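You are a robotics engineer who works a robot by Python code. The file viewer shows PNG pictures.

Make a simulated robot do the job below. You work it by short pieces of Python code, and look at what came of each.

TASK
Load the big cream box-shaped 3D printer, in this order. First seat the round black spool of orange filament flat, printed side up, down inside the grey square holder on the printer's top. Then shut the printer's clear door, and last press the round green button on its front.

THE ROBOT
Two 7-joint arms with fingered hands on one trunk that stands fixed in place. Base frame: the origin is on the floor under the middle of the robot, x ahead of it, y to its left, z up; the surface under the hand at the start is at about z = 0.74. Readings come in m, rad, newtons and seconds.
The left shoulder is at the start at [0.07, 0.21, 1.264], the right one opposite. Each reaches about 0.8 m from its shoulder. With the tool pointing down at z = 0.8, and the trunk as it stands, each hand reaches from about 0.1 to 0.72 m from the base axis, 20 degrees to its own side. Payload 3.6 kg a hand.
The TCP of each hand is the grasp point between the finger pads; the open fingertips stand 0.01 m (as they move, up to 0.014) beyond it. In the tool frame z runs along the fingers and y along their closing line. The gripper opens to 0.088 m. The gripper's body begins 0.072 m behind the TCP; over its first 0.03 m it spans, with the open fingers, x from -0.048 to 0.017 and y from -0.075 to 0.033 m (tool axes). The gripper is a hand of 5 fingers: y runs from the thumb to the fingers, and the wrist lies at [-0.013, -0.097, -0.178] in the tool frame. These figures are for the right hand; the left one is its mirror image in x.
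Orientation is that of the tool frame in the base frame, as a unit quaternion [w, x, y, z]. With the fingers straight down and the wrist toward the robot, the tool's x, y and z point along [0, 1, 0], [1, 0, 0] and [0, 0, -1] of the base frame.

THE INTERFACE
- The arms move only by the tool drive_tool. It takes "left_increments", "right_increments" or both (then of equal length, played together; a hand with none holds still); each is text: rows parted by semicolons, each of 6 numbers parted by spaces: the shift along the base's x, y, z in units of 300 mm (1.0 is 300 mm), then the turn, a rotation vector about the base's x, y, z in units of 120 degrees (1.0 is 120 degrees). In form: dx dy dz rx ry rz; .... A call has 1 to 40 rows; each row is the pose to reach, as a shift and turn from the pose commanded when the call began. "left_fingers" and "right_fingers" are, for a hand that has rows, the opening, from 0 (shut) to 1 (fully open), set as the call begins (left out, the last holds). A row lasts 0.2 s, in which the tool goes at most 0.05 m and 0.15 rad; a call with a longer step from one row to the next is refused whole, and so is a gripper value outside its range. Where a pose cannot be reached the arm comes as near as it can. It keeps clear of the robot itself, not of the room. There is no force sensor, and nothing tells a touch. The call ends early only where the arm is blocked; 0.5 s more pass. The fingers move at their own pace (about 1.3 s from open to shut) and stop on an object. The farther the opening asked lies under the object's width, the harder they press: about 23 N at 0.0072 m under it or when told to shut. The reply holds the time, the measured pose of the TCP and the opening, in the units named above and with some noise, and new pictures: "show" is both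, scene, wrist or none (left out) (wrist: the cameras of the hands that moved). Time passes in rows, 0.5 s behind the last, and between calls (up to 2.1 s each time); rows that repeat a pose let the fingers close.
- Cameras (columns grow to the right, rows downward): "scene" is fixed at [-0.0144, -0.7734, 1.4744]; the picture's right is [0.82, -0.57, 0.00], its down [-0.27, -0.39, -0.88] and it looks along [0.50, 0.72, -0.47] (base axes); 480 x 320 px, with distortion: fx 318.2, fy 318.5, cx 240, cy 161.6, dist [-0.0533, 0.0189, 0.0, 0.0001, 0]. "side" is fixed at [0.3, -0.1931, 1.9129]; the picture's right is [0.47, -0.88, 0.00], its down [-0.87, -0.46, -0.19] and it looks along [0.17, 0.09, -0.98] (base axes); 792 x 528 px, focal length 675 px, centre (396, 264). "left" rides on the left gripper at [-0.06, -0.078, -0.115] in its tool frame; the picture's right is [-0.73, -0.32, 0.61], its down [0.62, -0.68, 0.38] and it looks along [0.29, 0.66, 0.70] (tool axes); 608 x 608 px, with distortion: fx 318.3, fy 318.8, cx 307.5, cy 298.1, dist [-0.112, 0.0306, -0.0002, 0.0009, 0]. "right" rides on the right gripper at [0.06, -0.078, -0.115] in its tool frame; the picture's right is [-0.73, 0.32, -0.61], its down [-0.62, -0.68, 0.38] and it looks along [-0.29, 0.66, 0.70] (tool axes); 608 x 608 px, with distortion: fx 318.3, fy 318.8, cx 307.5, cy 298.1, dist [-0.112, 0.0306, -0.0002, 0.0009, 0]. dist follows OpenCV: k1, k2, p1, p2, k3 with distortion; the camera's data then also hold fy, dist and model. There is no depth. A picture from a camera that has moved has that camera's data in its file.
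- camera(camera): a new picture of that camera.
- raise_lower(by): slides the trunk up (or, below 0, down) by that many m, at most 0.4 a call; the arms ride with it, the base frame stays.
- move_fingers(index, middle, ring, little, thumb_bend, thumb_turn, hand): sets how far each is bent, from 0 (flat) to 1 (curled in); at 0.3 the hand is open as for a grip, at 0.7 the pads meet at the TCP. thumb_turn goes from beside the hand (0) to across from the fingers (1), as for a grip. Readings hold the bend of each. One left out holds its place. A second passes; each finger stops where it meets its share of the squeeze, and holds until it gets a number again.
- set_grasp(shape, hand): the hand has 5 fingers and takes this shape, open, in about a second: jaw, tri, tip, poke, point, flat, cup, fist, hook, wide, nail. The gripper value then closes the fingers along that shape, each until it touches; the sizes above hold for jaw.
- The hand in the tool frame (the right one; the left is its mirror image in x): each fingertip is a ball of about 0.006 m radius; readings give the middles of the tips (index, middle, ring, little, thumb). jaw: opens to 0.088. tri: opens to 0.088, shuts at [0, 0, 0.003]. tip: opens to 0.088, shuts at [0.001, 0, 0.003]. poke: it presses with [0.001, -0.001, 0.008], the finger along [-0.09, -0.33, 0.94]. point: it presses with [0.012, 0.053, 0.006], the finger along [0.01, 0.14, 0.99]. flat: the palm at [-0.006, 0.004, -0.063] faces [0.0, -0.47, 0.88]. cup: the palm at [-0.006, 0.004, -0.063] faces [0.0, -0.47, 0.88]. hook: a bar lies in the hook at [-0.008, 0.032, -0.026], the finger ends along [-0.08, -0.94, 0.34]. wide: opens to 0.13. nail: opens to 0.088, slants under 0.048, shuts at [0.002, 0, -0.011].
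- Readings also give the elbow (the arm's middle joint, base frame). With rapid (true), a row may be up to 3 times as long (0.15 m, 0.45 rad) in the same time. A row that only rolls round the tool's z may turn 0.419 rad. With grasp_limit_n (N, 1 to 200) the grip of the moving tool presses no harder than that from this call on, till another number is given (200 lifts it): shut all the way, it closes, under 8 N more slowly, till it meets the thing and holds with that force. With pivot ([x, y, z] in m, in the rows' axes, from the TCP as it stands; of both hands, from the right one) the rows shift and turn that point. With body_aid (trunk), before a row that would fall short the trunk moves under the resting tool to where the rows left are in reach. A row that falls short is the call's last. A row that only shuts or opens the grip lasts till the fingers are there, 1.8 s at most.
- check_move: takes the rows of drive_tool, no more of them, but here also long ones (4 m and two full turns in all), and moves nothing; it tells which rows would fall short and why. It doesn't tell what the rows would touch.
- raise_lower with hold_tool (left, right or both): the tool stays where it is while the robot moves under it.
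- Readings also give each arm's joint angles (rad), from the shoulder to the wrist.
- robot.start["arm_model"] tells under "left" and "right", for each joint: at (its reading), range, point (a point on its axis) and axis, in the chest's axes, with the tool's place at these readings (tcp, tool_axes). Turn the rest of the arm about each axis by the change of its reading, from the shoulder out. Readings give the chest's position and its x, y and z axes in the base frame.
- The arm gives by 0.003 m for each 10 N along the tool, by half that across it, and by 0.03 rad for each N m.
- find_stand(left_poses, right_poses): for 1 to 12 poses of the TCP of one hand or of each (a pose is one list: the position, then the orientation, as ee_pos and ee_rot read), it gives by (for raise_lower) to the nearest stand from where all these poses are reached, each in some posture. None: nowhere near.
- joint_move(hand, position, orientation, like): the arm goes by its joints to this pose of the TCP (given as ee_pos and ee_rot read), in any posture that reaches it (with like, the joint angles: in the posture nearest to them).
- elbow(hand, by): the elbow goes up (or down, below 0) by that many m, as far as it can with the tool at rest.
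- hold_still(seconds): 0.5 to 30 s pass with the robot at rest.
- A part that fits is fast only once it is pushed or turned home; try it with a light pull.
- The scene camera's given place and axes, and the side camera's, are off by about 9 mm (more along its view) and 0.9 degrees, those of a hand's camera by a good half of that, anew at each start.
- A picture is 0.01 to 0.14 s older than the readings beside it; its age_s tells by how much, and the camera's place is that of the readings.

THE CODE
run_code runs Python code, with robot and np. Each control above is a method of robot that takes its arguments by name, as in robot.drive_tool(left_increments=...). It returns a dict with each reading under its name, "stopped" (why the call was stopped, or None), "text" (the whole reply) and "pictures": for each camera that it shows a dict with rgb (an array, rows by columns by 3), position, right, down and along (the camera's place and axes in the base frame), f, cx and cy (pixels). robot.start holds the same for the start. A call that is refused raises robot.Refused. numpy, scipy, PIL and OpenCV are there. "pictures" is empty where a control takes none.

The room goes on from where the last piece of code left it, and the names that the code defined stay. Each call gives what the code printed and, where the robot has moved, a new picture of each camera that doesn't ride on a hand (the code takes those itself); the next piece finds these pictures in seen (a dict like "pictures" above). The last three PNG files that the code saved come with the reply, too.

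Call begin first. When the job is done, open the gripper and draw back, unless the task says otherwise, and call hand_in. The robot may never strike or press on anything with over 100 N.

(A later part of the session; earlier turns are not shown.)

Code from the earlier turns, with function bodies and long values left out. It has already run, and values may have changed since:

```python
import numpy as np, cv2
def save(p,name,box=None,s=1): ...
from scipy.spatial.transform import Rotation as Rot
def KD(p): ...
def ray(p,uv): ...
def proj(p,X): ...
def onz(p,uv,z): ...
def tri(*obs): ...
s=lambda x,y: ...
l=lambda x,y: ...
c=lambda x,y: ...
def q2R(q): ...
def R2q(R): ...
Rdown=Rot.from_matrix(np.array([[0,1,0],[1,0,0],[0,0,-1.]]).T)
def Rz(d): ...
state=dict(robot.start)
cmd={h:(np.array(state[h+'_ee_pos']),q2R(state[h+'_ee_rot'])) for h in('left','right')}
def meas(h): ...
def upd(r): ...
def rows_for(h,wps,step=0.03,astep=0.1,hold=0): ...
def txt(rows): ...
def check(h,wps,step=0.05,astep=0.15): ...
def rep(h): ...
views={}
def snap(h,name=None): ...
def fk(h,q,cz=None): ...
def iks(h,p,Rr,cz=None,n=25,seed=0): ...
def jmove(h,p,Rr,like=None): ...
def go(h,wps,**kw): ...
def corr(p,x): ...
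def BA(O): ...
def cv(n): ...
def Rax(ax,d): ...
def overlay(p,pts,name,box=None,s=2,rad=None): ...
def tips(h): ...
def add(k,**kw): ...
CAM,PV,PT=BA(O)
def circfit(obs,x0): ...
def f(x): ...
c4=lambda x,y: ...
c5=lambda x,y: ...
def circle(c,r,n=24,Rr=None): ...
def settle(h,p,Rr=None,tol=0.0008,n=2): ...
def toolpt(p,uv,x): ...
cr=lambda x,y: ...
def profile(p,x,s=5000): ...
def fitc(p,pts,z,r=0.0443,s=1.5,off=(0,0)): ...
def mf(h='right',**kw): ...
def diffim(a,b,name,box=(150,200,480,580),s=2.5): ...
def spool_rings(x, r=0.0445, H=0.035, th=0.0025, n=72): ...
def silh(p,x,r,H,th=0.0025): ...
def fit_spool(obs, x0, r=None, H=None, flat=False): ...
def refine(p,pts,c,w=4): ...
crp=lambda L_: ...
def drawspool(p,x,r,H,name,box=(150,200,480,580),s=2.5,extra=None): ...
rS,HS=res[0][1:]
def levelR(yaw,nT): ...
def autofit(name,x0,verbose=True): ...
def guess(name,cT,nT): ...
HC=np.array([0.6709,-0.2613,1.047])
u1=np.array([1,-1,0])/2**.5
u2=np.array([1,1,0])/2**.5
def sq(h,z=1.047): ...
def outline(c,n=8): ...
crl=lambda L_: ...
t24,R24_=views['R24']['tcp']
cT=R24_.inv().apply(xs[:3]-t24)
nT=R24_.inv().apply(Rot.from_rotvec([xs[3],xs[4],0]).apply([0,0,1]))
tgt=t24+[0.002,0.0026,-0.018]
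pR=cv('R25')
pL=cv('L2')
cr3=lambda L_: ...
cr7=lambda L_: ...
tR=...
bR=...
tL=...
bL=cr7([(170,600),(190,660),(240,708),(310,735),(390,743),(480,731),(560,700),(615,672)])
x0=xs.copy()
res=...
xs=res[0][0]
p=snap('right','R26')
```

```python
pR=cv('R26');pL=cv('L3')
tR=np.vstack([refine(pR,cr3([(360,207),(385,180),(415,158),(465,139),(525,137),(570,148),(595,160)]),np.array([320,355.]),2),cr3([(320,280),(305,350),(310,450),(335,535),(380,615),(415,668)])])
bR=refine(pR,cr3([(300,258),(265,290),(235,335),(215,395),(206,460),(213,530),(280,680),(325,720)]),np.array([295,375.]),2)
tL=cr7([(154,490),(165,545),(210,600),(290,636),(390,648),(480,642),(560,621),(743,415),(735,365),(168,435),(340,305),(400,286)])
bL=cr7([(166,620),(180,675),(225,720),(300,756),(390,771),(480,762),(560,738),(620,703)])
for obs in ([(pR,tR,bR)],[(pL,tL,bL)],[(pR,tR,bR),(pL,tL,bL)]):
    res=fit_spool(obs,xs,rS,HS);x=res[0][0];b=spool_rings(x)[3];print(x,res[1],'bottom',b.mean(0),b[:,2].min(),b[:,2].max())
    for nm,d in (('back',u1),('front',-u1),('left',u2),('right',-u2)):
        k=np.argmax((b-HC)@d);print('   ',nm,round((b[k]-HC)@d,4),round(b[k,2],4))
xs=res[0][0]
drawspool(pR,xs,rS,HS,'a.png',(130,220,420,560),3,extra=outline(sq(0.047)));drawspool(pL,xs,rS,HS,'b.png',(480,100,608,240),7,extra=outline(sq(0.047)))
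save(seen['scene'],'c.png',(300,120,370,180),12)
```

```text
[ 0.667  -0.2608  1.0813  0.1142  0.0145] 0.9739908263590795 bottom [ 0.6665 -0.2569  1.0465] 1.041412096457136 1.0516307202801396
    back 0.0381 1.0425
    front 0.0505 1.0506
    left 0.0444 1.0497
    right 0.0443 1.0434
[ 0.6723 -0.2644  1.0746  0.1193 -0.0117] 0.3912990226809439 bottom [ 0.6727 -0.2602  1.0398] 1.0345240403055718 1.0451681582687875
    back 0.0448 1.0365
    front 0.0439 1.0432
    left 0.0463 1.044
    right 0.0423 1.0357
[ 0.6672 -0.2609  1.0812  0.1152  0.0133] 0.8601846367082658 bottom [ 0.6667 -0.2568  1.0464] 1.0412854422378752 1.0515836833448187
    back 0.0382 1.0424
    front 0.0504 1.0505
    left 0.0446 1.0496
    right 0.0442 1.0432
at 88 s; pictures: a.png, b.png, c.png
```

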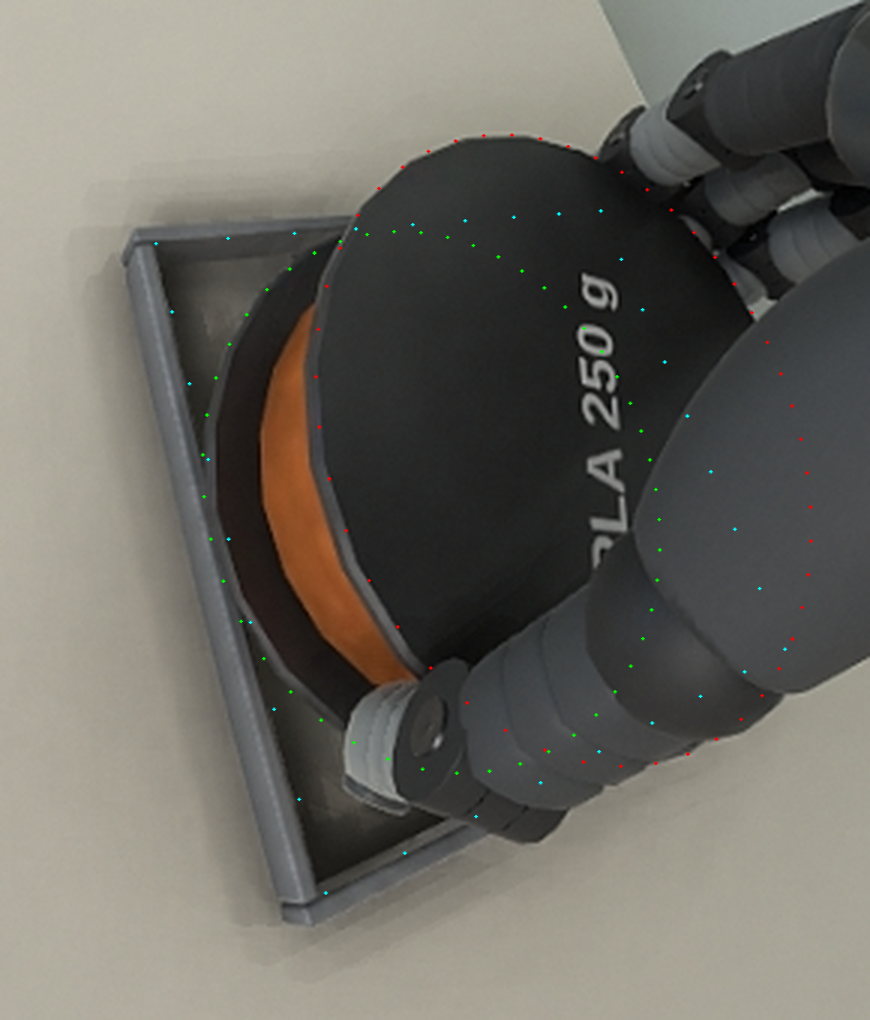

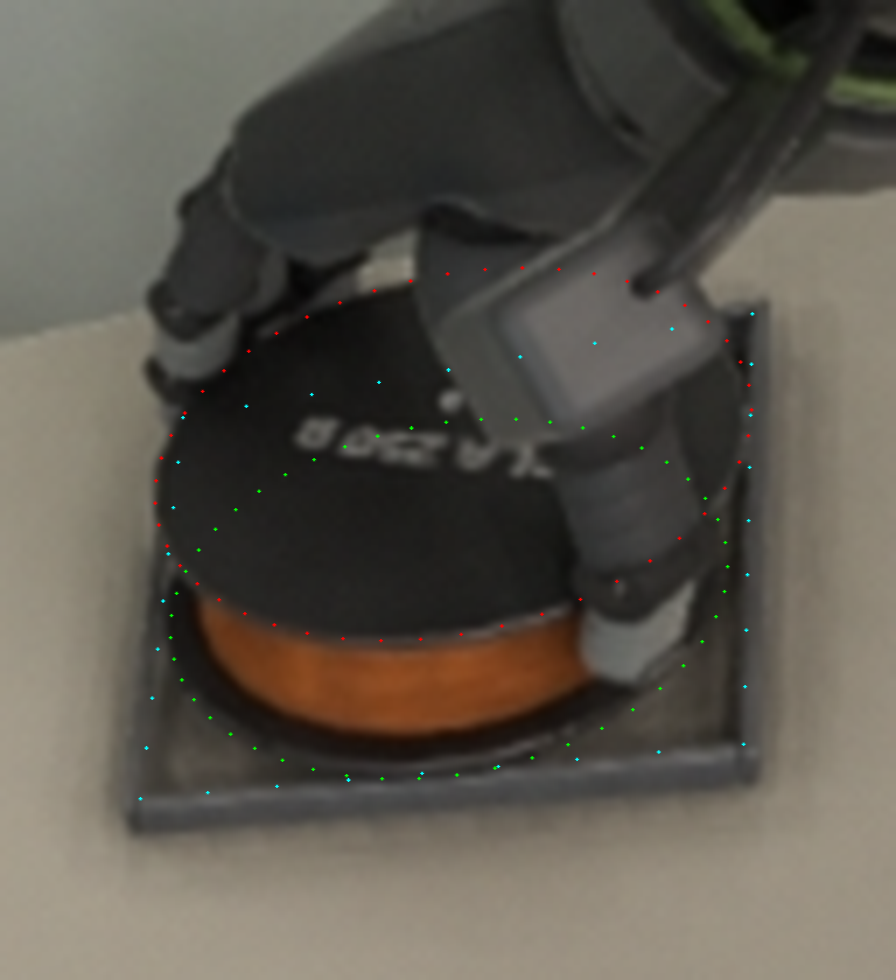

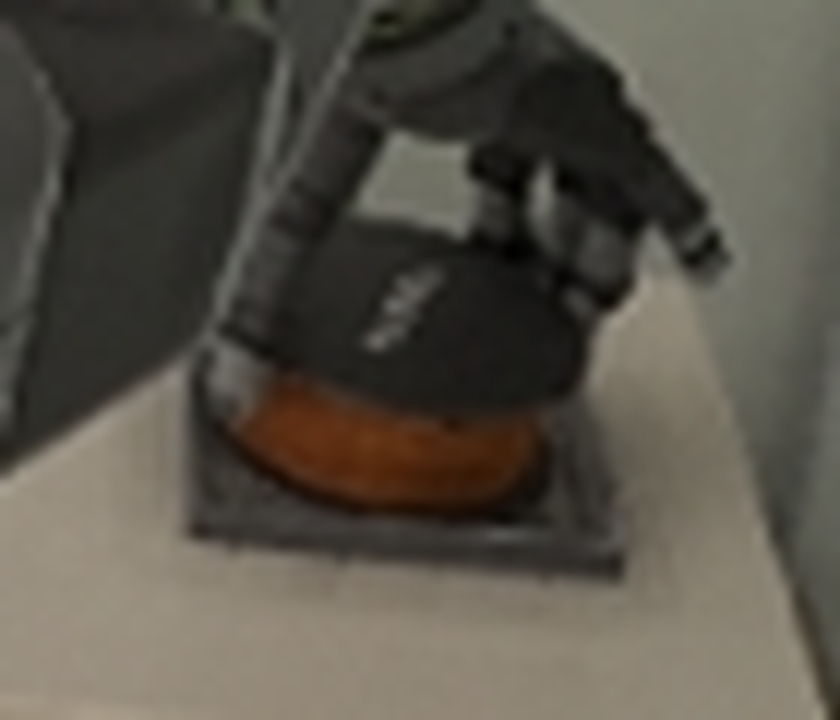

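```python
r=go('right',[(cmd['right'][0]+[0.0,-0.004,0.0005],None)],step=0.001,hold=3)
p=snap('right','R27');snap('left','L4')
save(p,'a.png',(130,220,420,560),3);save(views['L4'],'b.png',(480,100,608,240),7)
print(state['right_bend'],state['right_fingertips'])
```

```text
right pos [ 0.6677 -0.2605  1.0735] err [-0.0003  0.0009  0.002 ] roterr [-0.2   0.4   0.02] w 0.0808 elbow [0.2976, -0.4157, 1.2374] chest z 1.2666 q [1.433, 0.82, -1.408, 1.363, 1.18, -0.988, 0.653]
[0.33, 0.36, 0.36, 0.1, 0.38, 0.96] [[0.0061, 0.0472, 0.0023], [-0.009, 0.0421, 0.0023], [-0.0221, 0.0446, 0.0], [-0.042, 0.0587, -0.0248], [0.0018, -0.0482, 0.0008]]
at 90 s; pictures: scene, side, a.png, b.png
```

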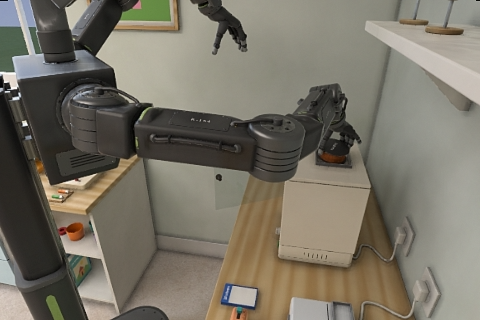

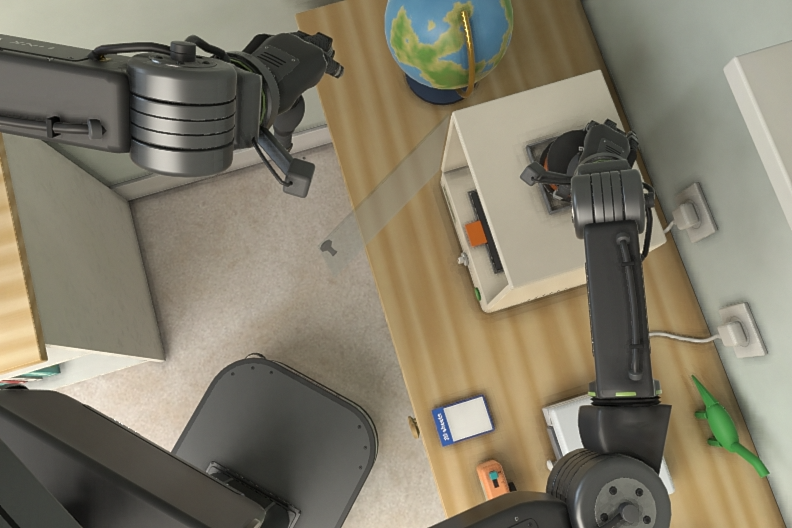

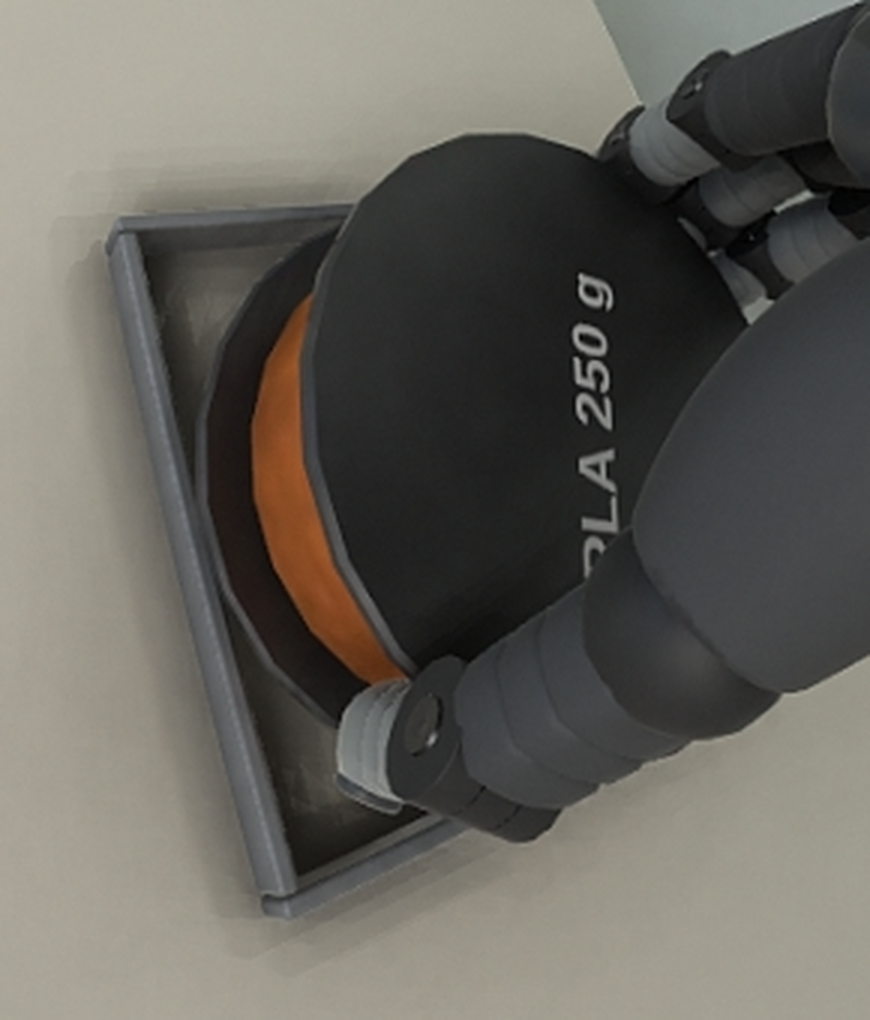

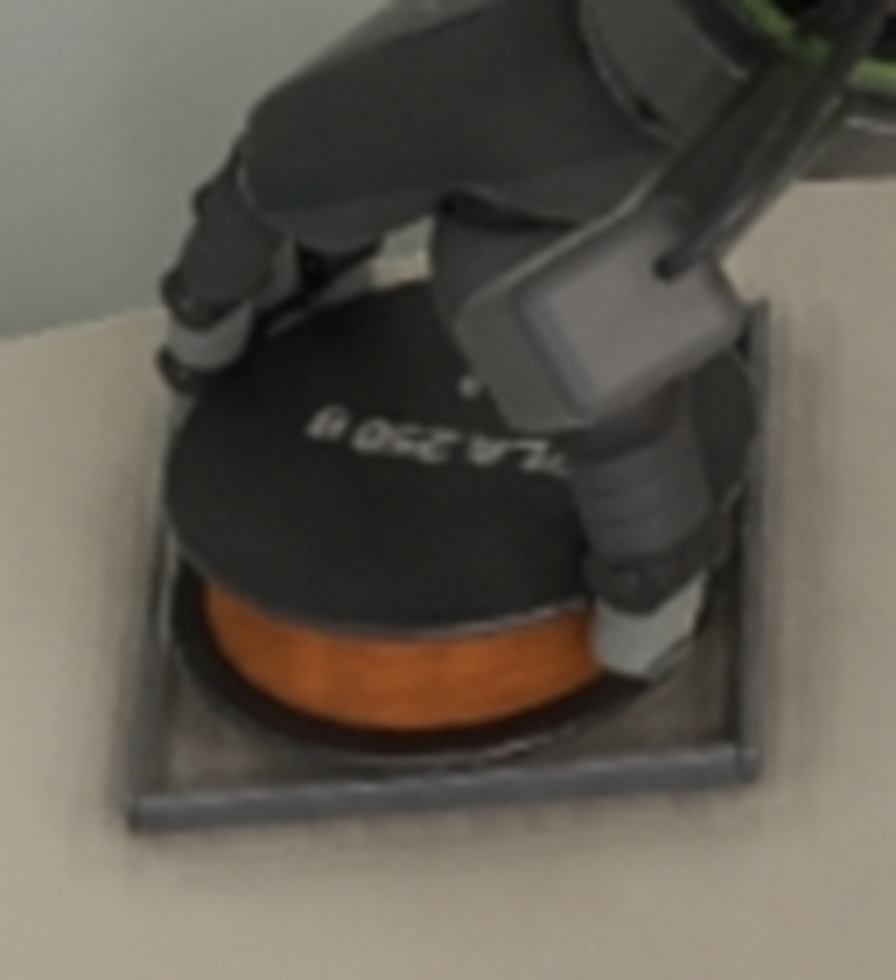

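```python
pR=cv('R27');pL=cv('L4')
tR=np.vstack([refine(pR,cr3([(355,205),(383,178),(412,155),(465,135),(525,135),(570,147),(595,158)]),np.array([320,355.]),2),cr3([(314,280),(300,350),(304,450),(328,535),(374,618),(408,672)])])
bR=refine(pR,cr3([(295,255),(260,285),(228,330),(205,390),(195,460),(203,530),(275,683),(320,720)]),np.array([295,375.]),2)
tL=cr7([(163,480),(175,535),(220,590),(300,628),(400,641),(490,637),(570,617),(756,420),(748,368),(178,425),(350,299),(410,281)])
bL=cr7([(171,610),(185,668),(230,714),(305,752),(395,767),(485,760),(565,737),(630,700)])
for obs in ([(pR,tR,bR)],[(pL,tL,bL)],[(pR,tR,bR),(pL,tL,bL)]):
    res=fit_spool(obs,xs,rS,HS);x=res[0][0];b=spool_rings(x)[3];print(x,res[1],'bottom',b.mean(0),b[:,2].min(),b[:,2].max())
    for nm,d in (('back',u1),('front',-u1),('left',u2),('right',-u2)):
        k=np.argmax((b-HC)@d);print('   ',nm,round((b[k]-HC)@d,4),round(b[k,2],4))
xs=res[0][0]
print((proj(pR,sq(0.047))[[0,3]]-[130,220]+.5)*3-.5)
def gam(p,g=0.6): return (255*(p['rgb']/255.)**g).astype(np.uint8)
save(gam(pR),'a.png',(160,275,280,460),6)
save(gam(seen['side']),'b.png',(510,110,650,230),7)
save(gam(seen['scene']),'c.png',(300,120,370,180),12)
```

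```text
[ 0.6665 -0.2632  1.0798  0.1453  0.007 ] 1.003261082597208 bottom [ 0.6662 -0.2581  1.0451] 1.0387041103547177 1.0515925247586522
    back 0.0387 1.0404
    front 0.0498 1.0499
    left 0.0433 1.0495
    right 0.0453 1.0408
[ 0.6707 -0.2657  1.0756  0.1433 -0.0219] 0.3455602866216947 bottom [ 0.6715 -0.2607  1.0409] 1.0344895074766842 1.0473455136864909
    back 0.0443 1.0371
    front 0.0444 1.0447
    left 0.045 1.0461
    right 0.0434 1.0357
[ 0.6666 -0.2632  1.0799  0.1438  0.0054] 0.9230762080200398 bottom [ 0.6664 -0.2581  1.0453] 1.0388919057164814 1.051641934311614
    back 0.0388 1.0406
    front 0.0497 1.0499
    left 0.0433 1.0496
    right 0.0452 1.0409
[[140.6131 228.1144]
 [307.6103 880.899 ]]
at 90 s; pictures: a.png, b.png, c.png
```

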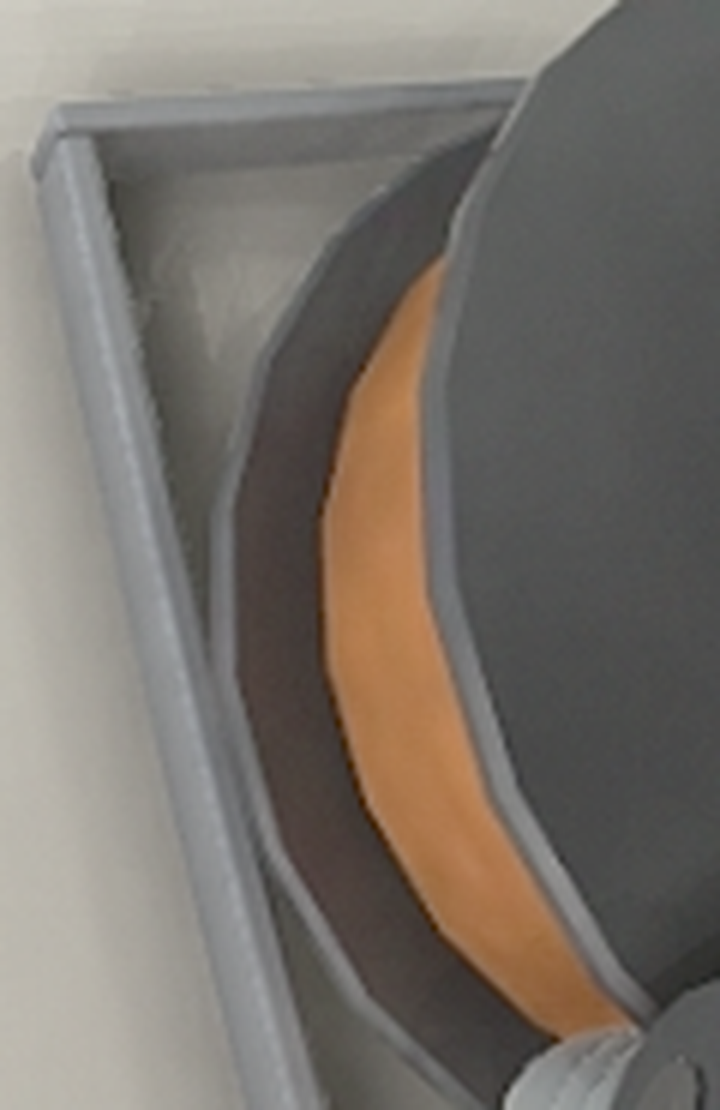

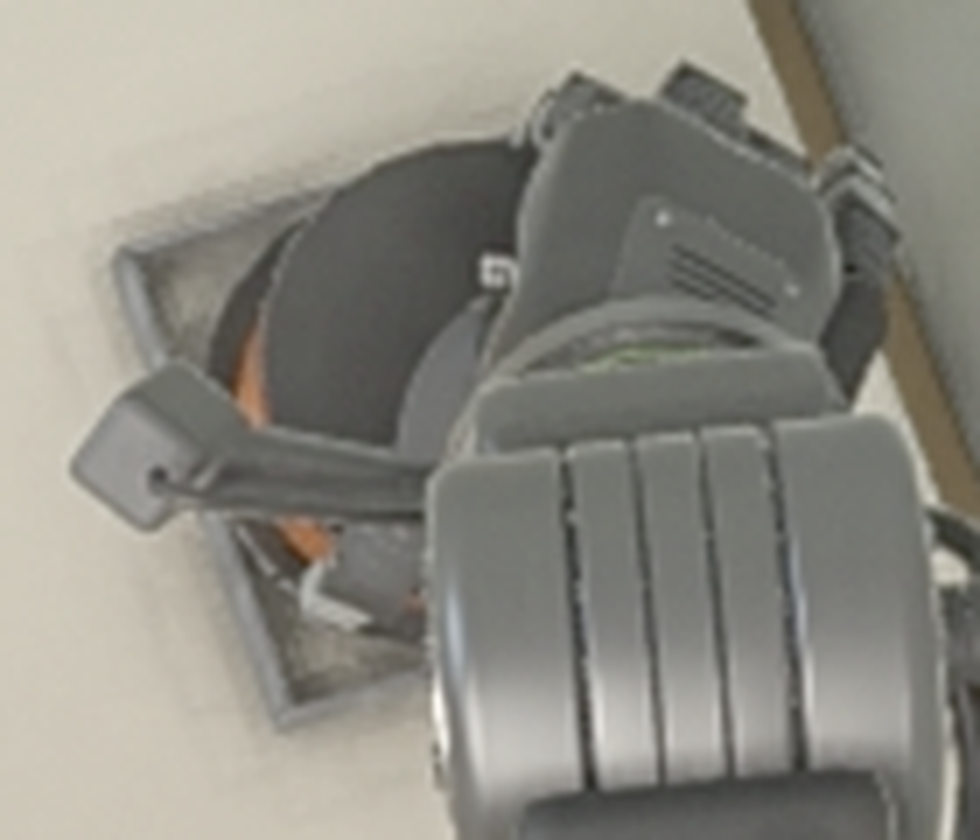

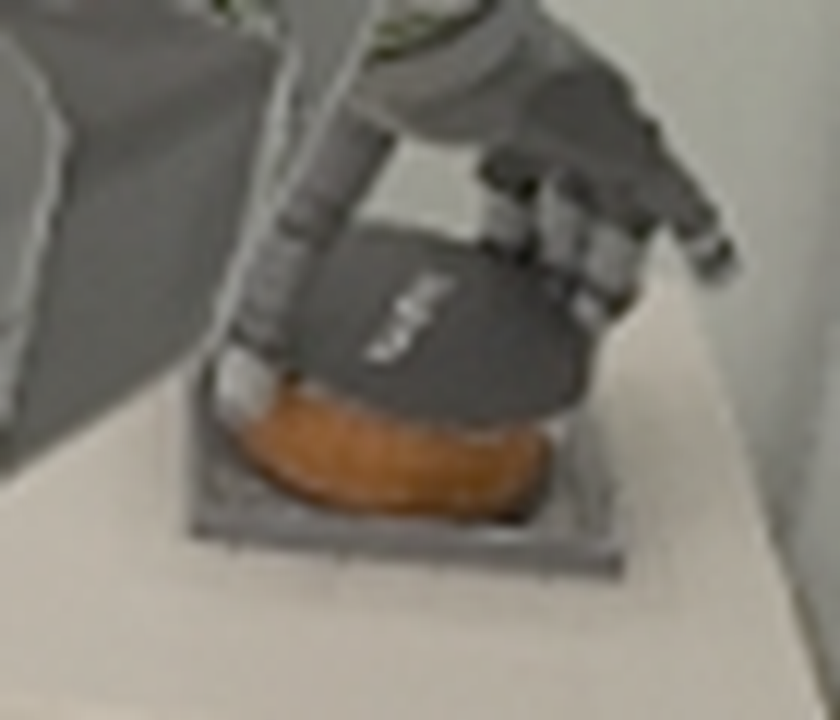

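```python
p0=cmd['right'][0].copy()
r=go('right',[(p0+[0,0,0.002],None),(p0+[0,0,0.002]+0.0035*u1,None),(p0+[0,0,-0.001]+0.0035*u1,None)],step=0.001,hold=3)
p=snap('right','R28');snap('left','L5')
save(gam(p,0.75),'a.png',(130,220,420,560),3);save(gam(views['L5'],.75),'b.png',(480,100,608,240),7)
save(gam(snap('scene')),'c.png',(300,120,370,180),12)
print(state['right_bend'],state['right_fingertips'])
```

```text
right pos [ 0.6699 -0.2625  1.071 ] err [-0.0006  0.0014  0.0005] roterr [-0.27  0.31  0.1 ] w 0.0809 elbow [0.3004, -0.4151, 1.2408] chest z 1.2666 q [1.428, 0.819, -1.407, 1.351, 1.18, -0.981, 0.641]
[0.33, 0.35, 0.36, 0.1, 0.38, 0.96] [[0.0061, 0.0472, 0.0023], [-0.0082, 0.0442, 0.0038], [-0.0229, 0.0442, -0.0011], [-0.042, 0.0587, -0.0248], [0.0018, -0.0482, 0.0008]]
at 93 s; pictures: scene, side, a.png, b.png, c.png
```

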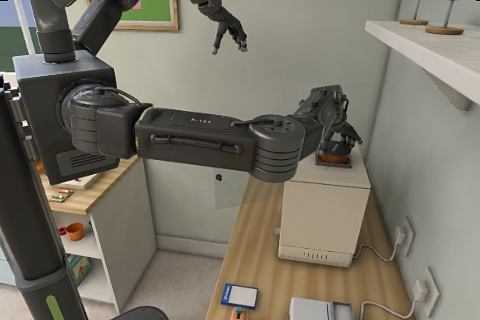

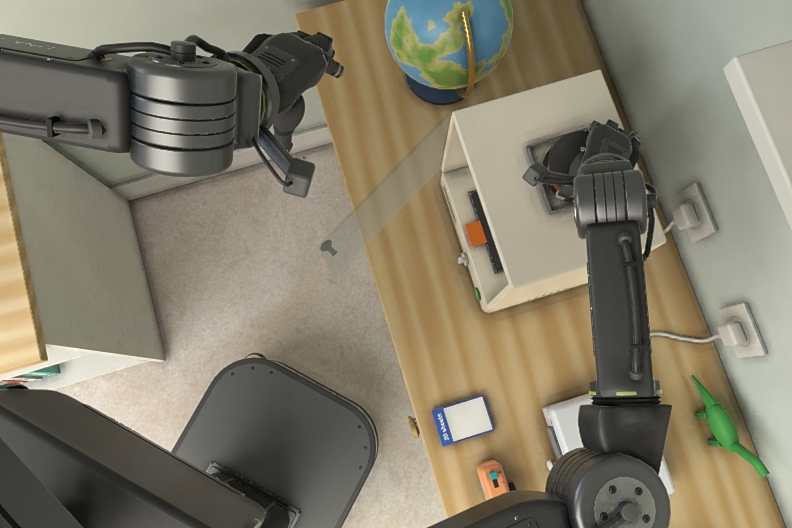

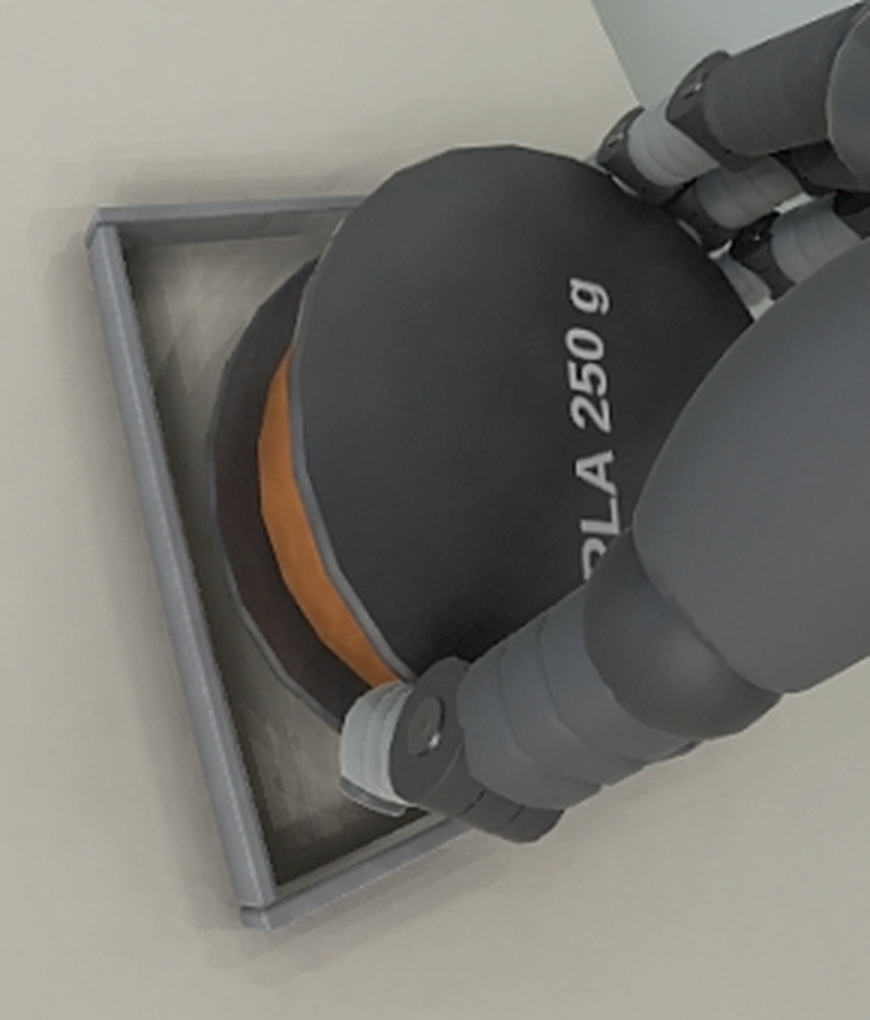

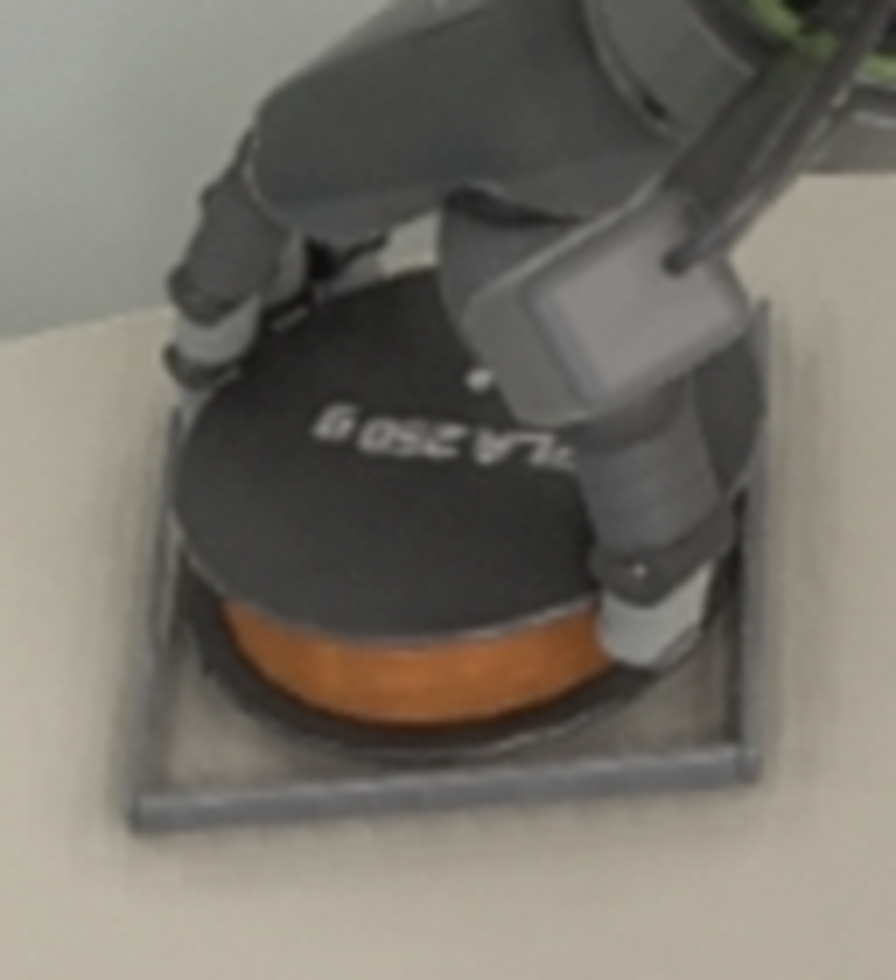

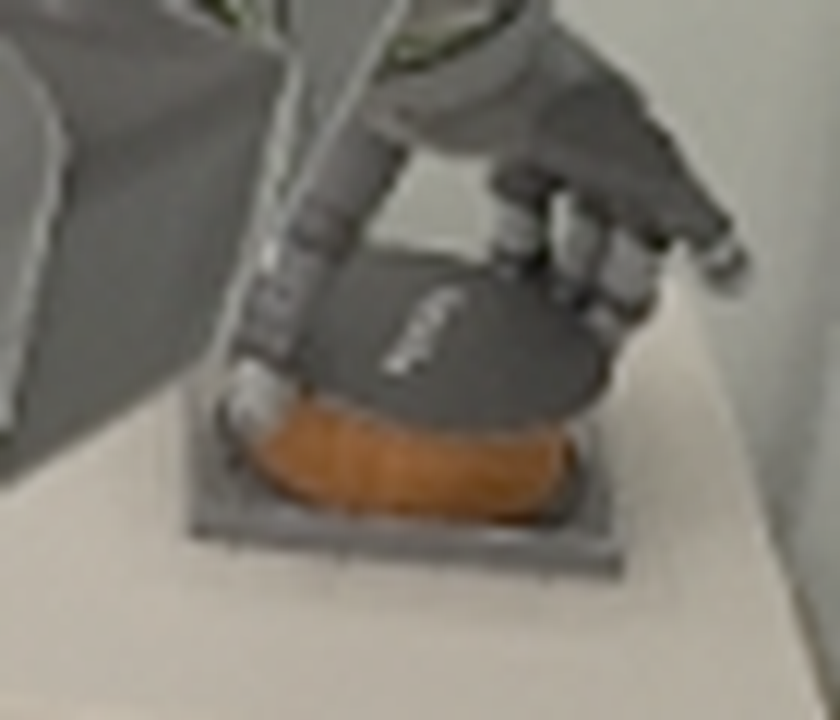

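```python
p0=cmd['right'][0].copy()
r=go('right',[(p0+[0,0.0005,-0.004],None)],step=0.001,hold=3)
p=snap('right','R29');snap('left','L6')
diffim(views['R28'],p,'a.png',(130,220,420,560),3);save(gam(views['L6'],.75),'b.png',(480,100,608,240),7)
save(gam(snap('scene')),'c.png',(300,120,370,180),12)
print(state['right_bend'],state['right_fingertips'])
```

```text
right pos [ 0.6707 -0.2609  1.0697] err [0.0002 0.0025 0.0032] roterr [-0.27  0.31  0.1 ] w 0.0809 elbow [0.2973, -0.4153, 1.2331] chest z 1.2668 q [1.422, 0.819, -1.407, 1.353, 1.176, -0.977, 0.644]
[0.33, 0.36, 0.37, 0.1, 0.38, 0.96] [[0.0061, 0.0472, 0.0023], [-0.0089, 0.0433, 0.0028], [-0.0232, 0.0428, -0.0007], [-0.042, 0.0587, -0.0248], [0.0018, -0.0482, 0.0008]]
at 94 s; pictures: scene, side, a.png, b.png, c.png
```

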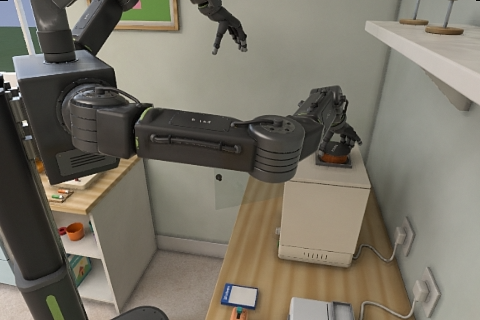

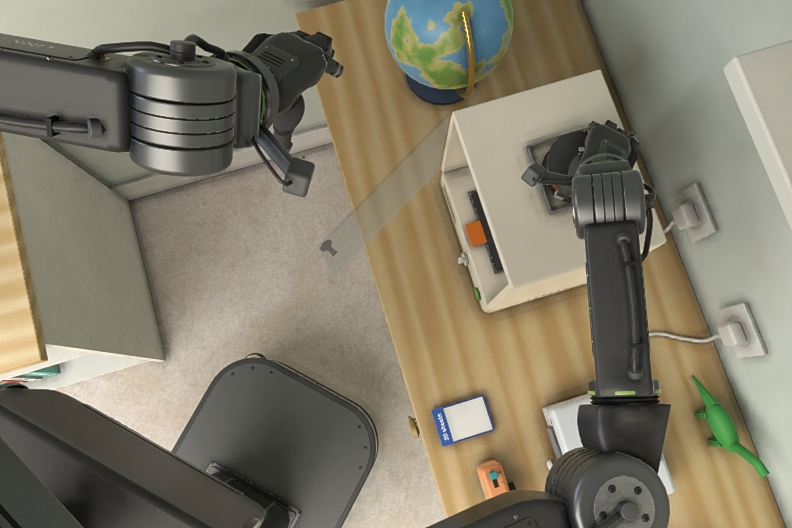

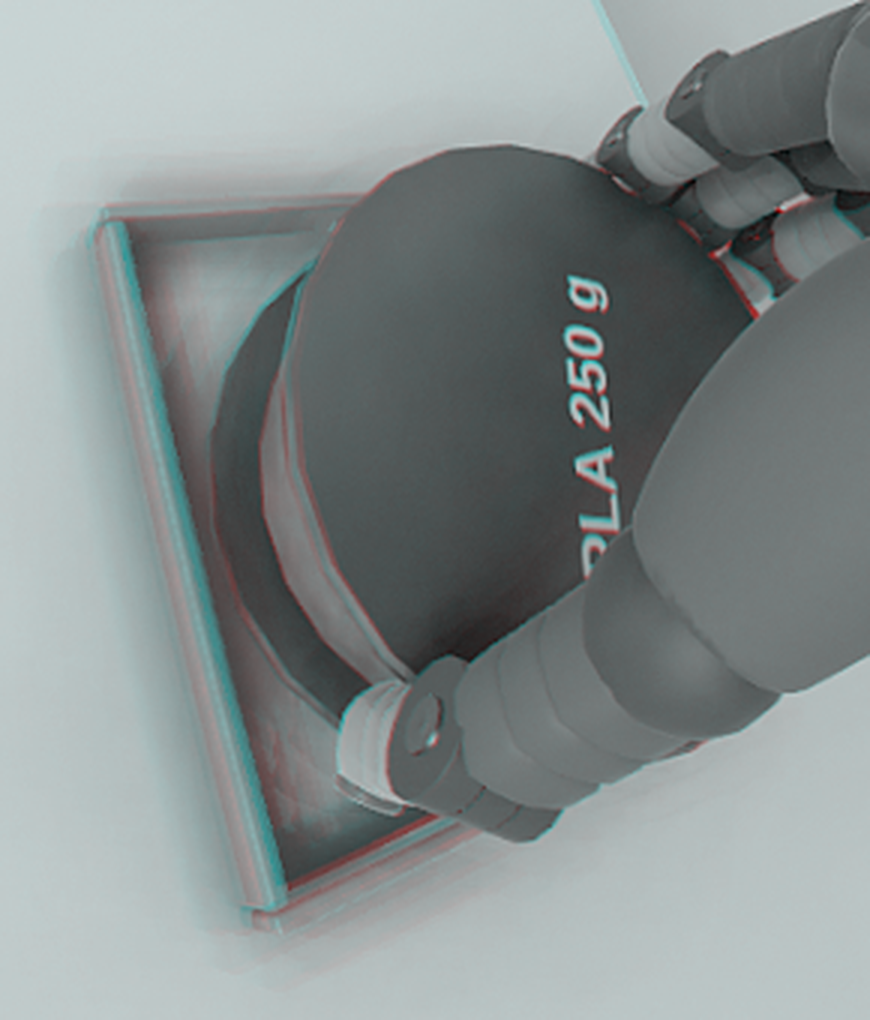

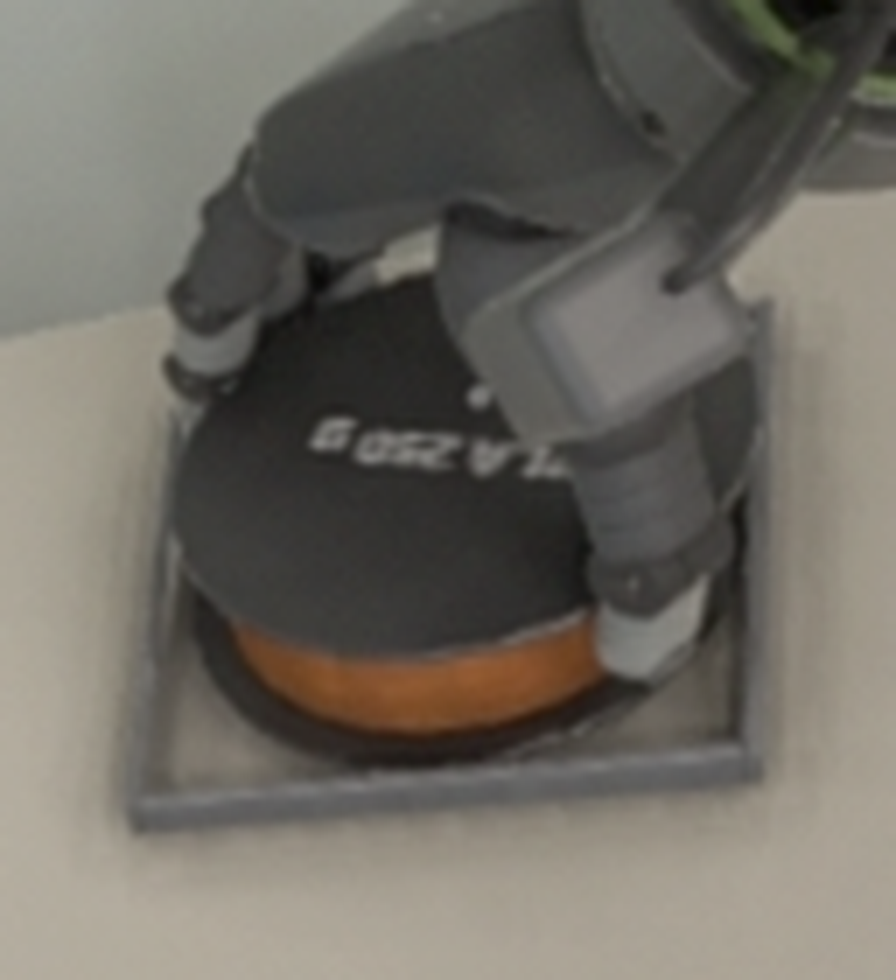

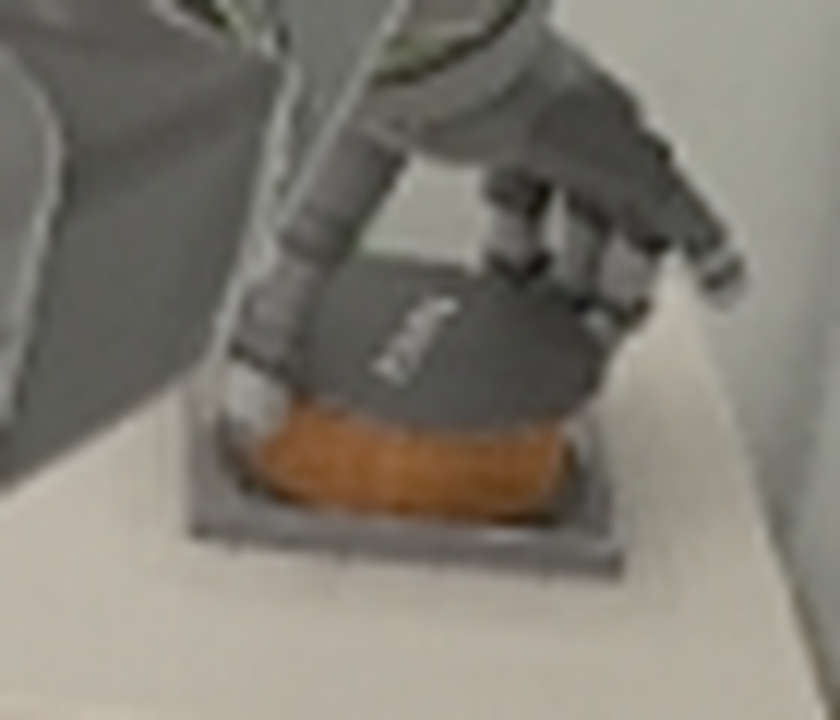

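```python
r=go('right',[(cmd['right'][0]+[0,0,0.002],None)],step=0.001,hold=1)
mf(index=0.15,middle=0.15,ring=0.15,thumb_bend=0.12)
r=upd(robot.hold_still(seconds=1.0));print(state['right_bend'],state['right_fingertips'],state['right_grip_width'])
p=snap('right','R30');snap('left','L7')
save(gam(p,.75),'a.png',(130,220,420,560),3);save(gam(views['L7'],.75),'b.png',(480,100,608,240),7)
```

```text
right pos [ 0.6721 -0.2618  1.0679] err [ 0.0016  0.0016 -0.0006] roterr [-0.27  0.31  0.1 ] w 0.0809 elbow [0.2989, -0.4147, 1.2377] chest z 1.2668 q [1.424, 0.817, -1.405, 1.353, 1.176, -0.981, 0.644]
None [0.15, 0.15, 0.15, 0.1, 0.16, 0.97] [[0.0084, 0.0664, -0.0073], [-0.0098, 0.071, -0.002], [-0.025, 0.0672, -0.007], [-0.042, 0.0587, -0.0248], [-0.0016, -0.0614, -0.0027]]
[0.15, 0.15, 0.14, 0.1, 0.13, 0.97] [[0.0084, 0.0664, -0.0073], [-0.009, 0.071, -0.0041], [-0.0245, 0.0683, -0.0066], [-0.042, 0.0587, -0.0248], [-0.0012, -0.0613, -0.0041]] 0.1135
at 98 s; pictures: scene, side, a.png, b.png
```

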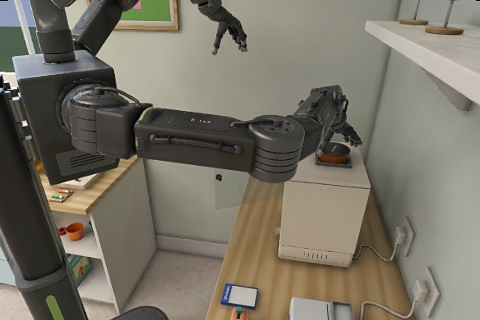

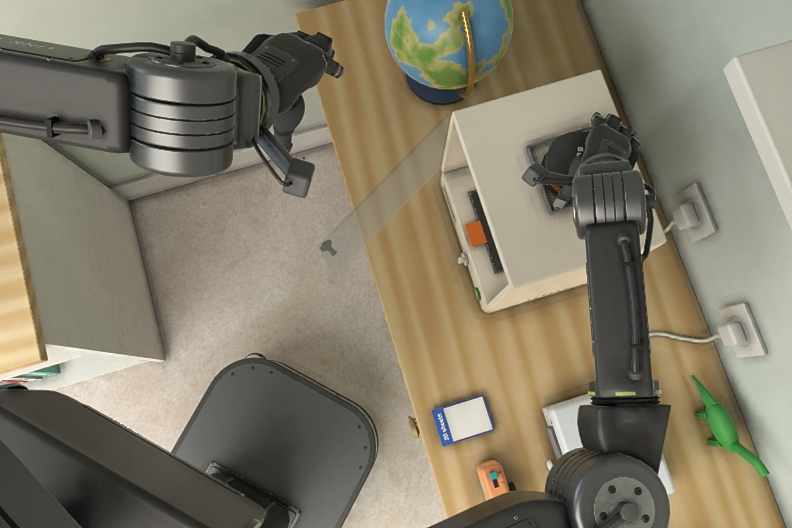

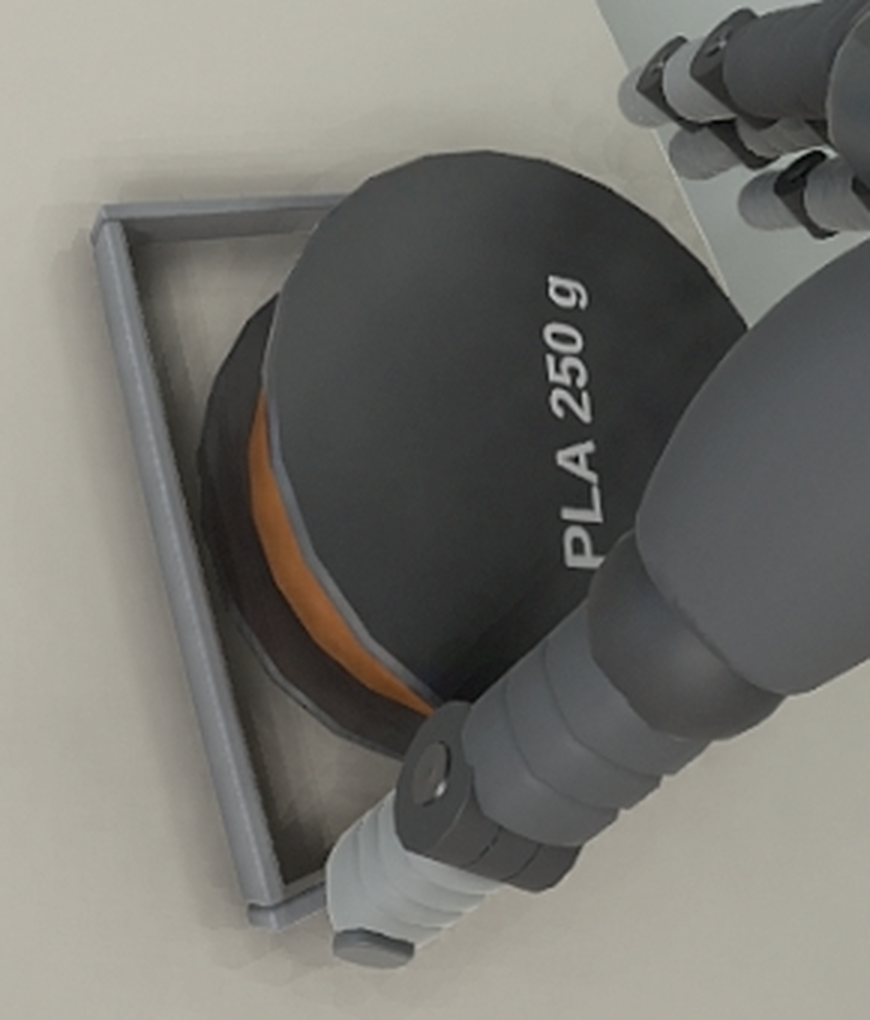

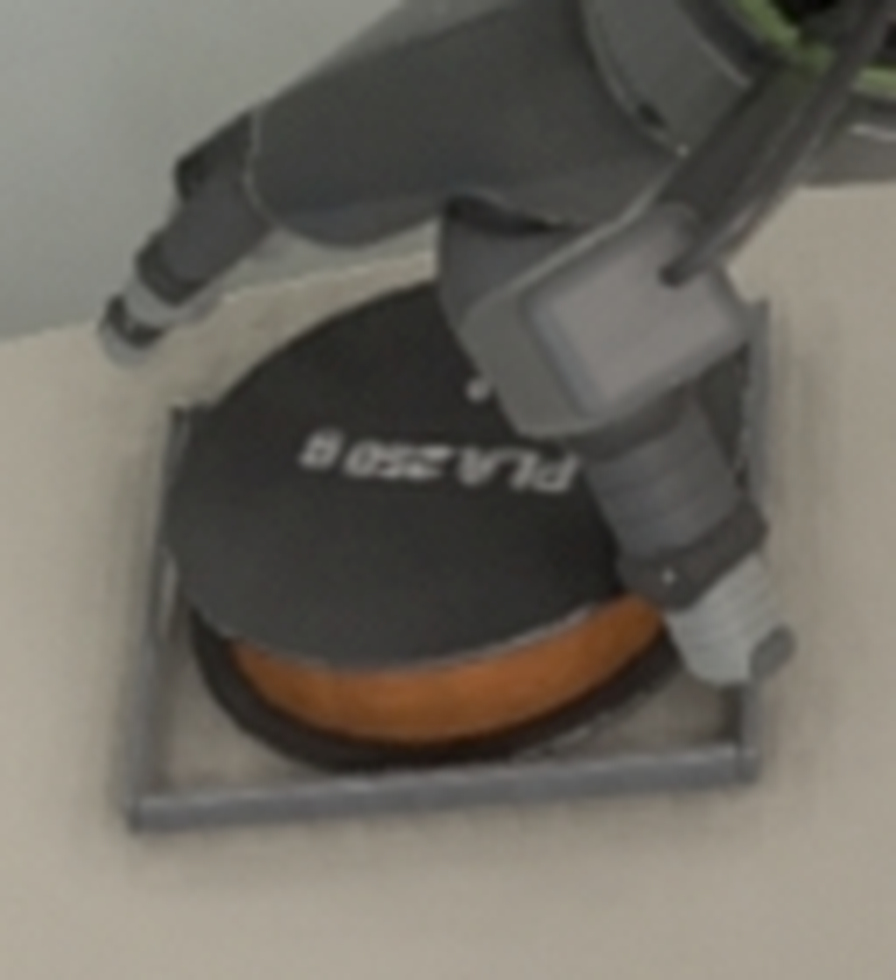

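```python
p0=cmd['right'][0].copy()
r=go('right',[(p0+[-0.001,0,0.0],None),(p0+[-0.001,0,0.05],None)],step=0.008,hold=1)
p=snap('right','R31');save(gam(p,.75),'a.png',(100,230,400,560),3)
r=go('right',[((0.58,-0.33,1.125),Rz(10)*Rdown)],step=0.02,hold=2)
p=snap('right','R32');snap('left','L8')
save(gam(p,.75),'b.png',(120,130,380,390),3.6);save(gam(views['L8'],.75),'c.png',(480,100,608,240),7)
```

```text
right pos [ 0.6704 -0.2618  1.1203] err [0.0009 0.0016 0.0018] roterr [-0.27  0.31  0.1 ] w 0.114 elbow [0.3001, -0.4135, 1.259] chest z 1.2642 q [1.534, 0.82, -1.414, 1.353, 1.246, -1.065, 0.62]
right pos [ 0.58   -0.3284  1.126 ] err [0.     0.0016 0.001 ] roterr [-0.03  0.32 -0.02] w 0.1141 elbow [0.2215, -0.4783, 1.2604] chest z 1.2642 q [1.518, 1.148, -1.374, 1.686, 1.33, -1.121, 0.398]
at 102 s; pictures: scene, side, a.png, b.png, c.png
```

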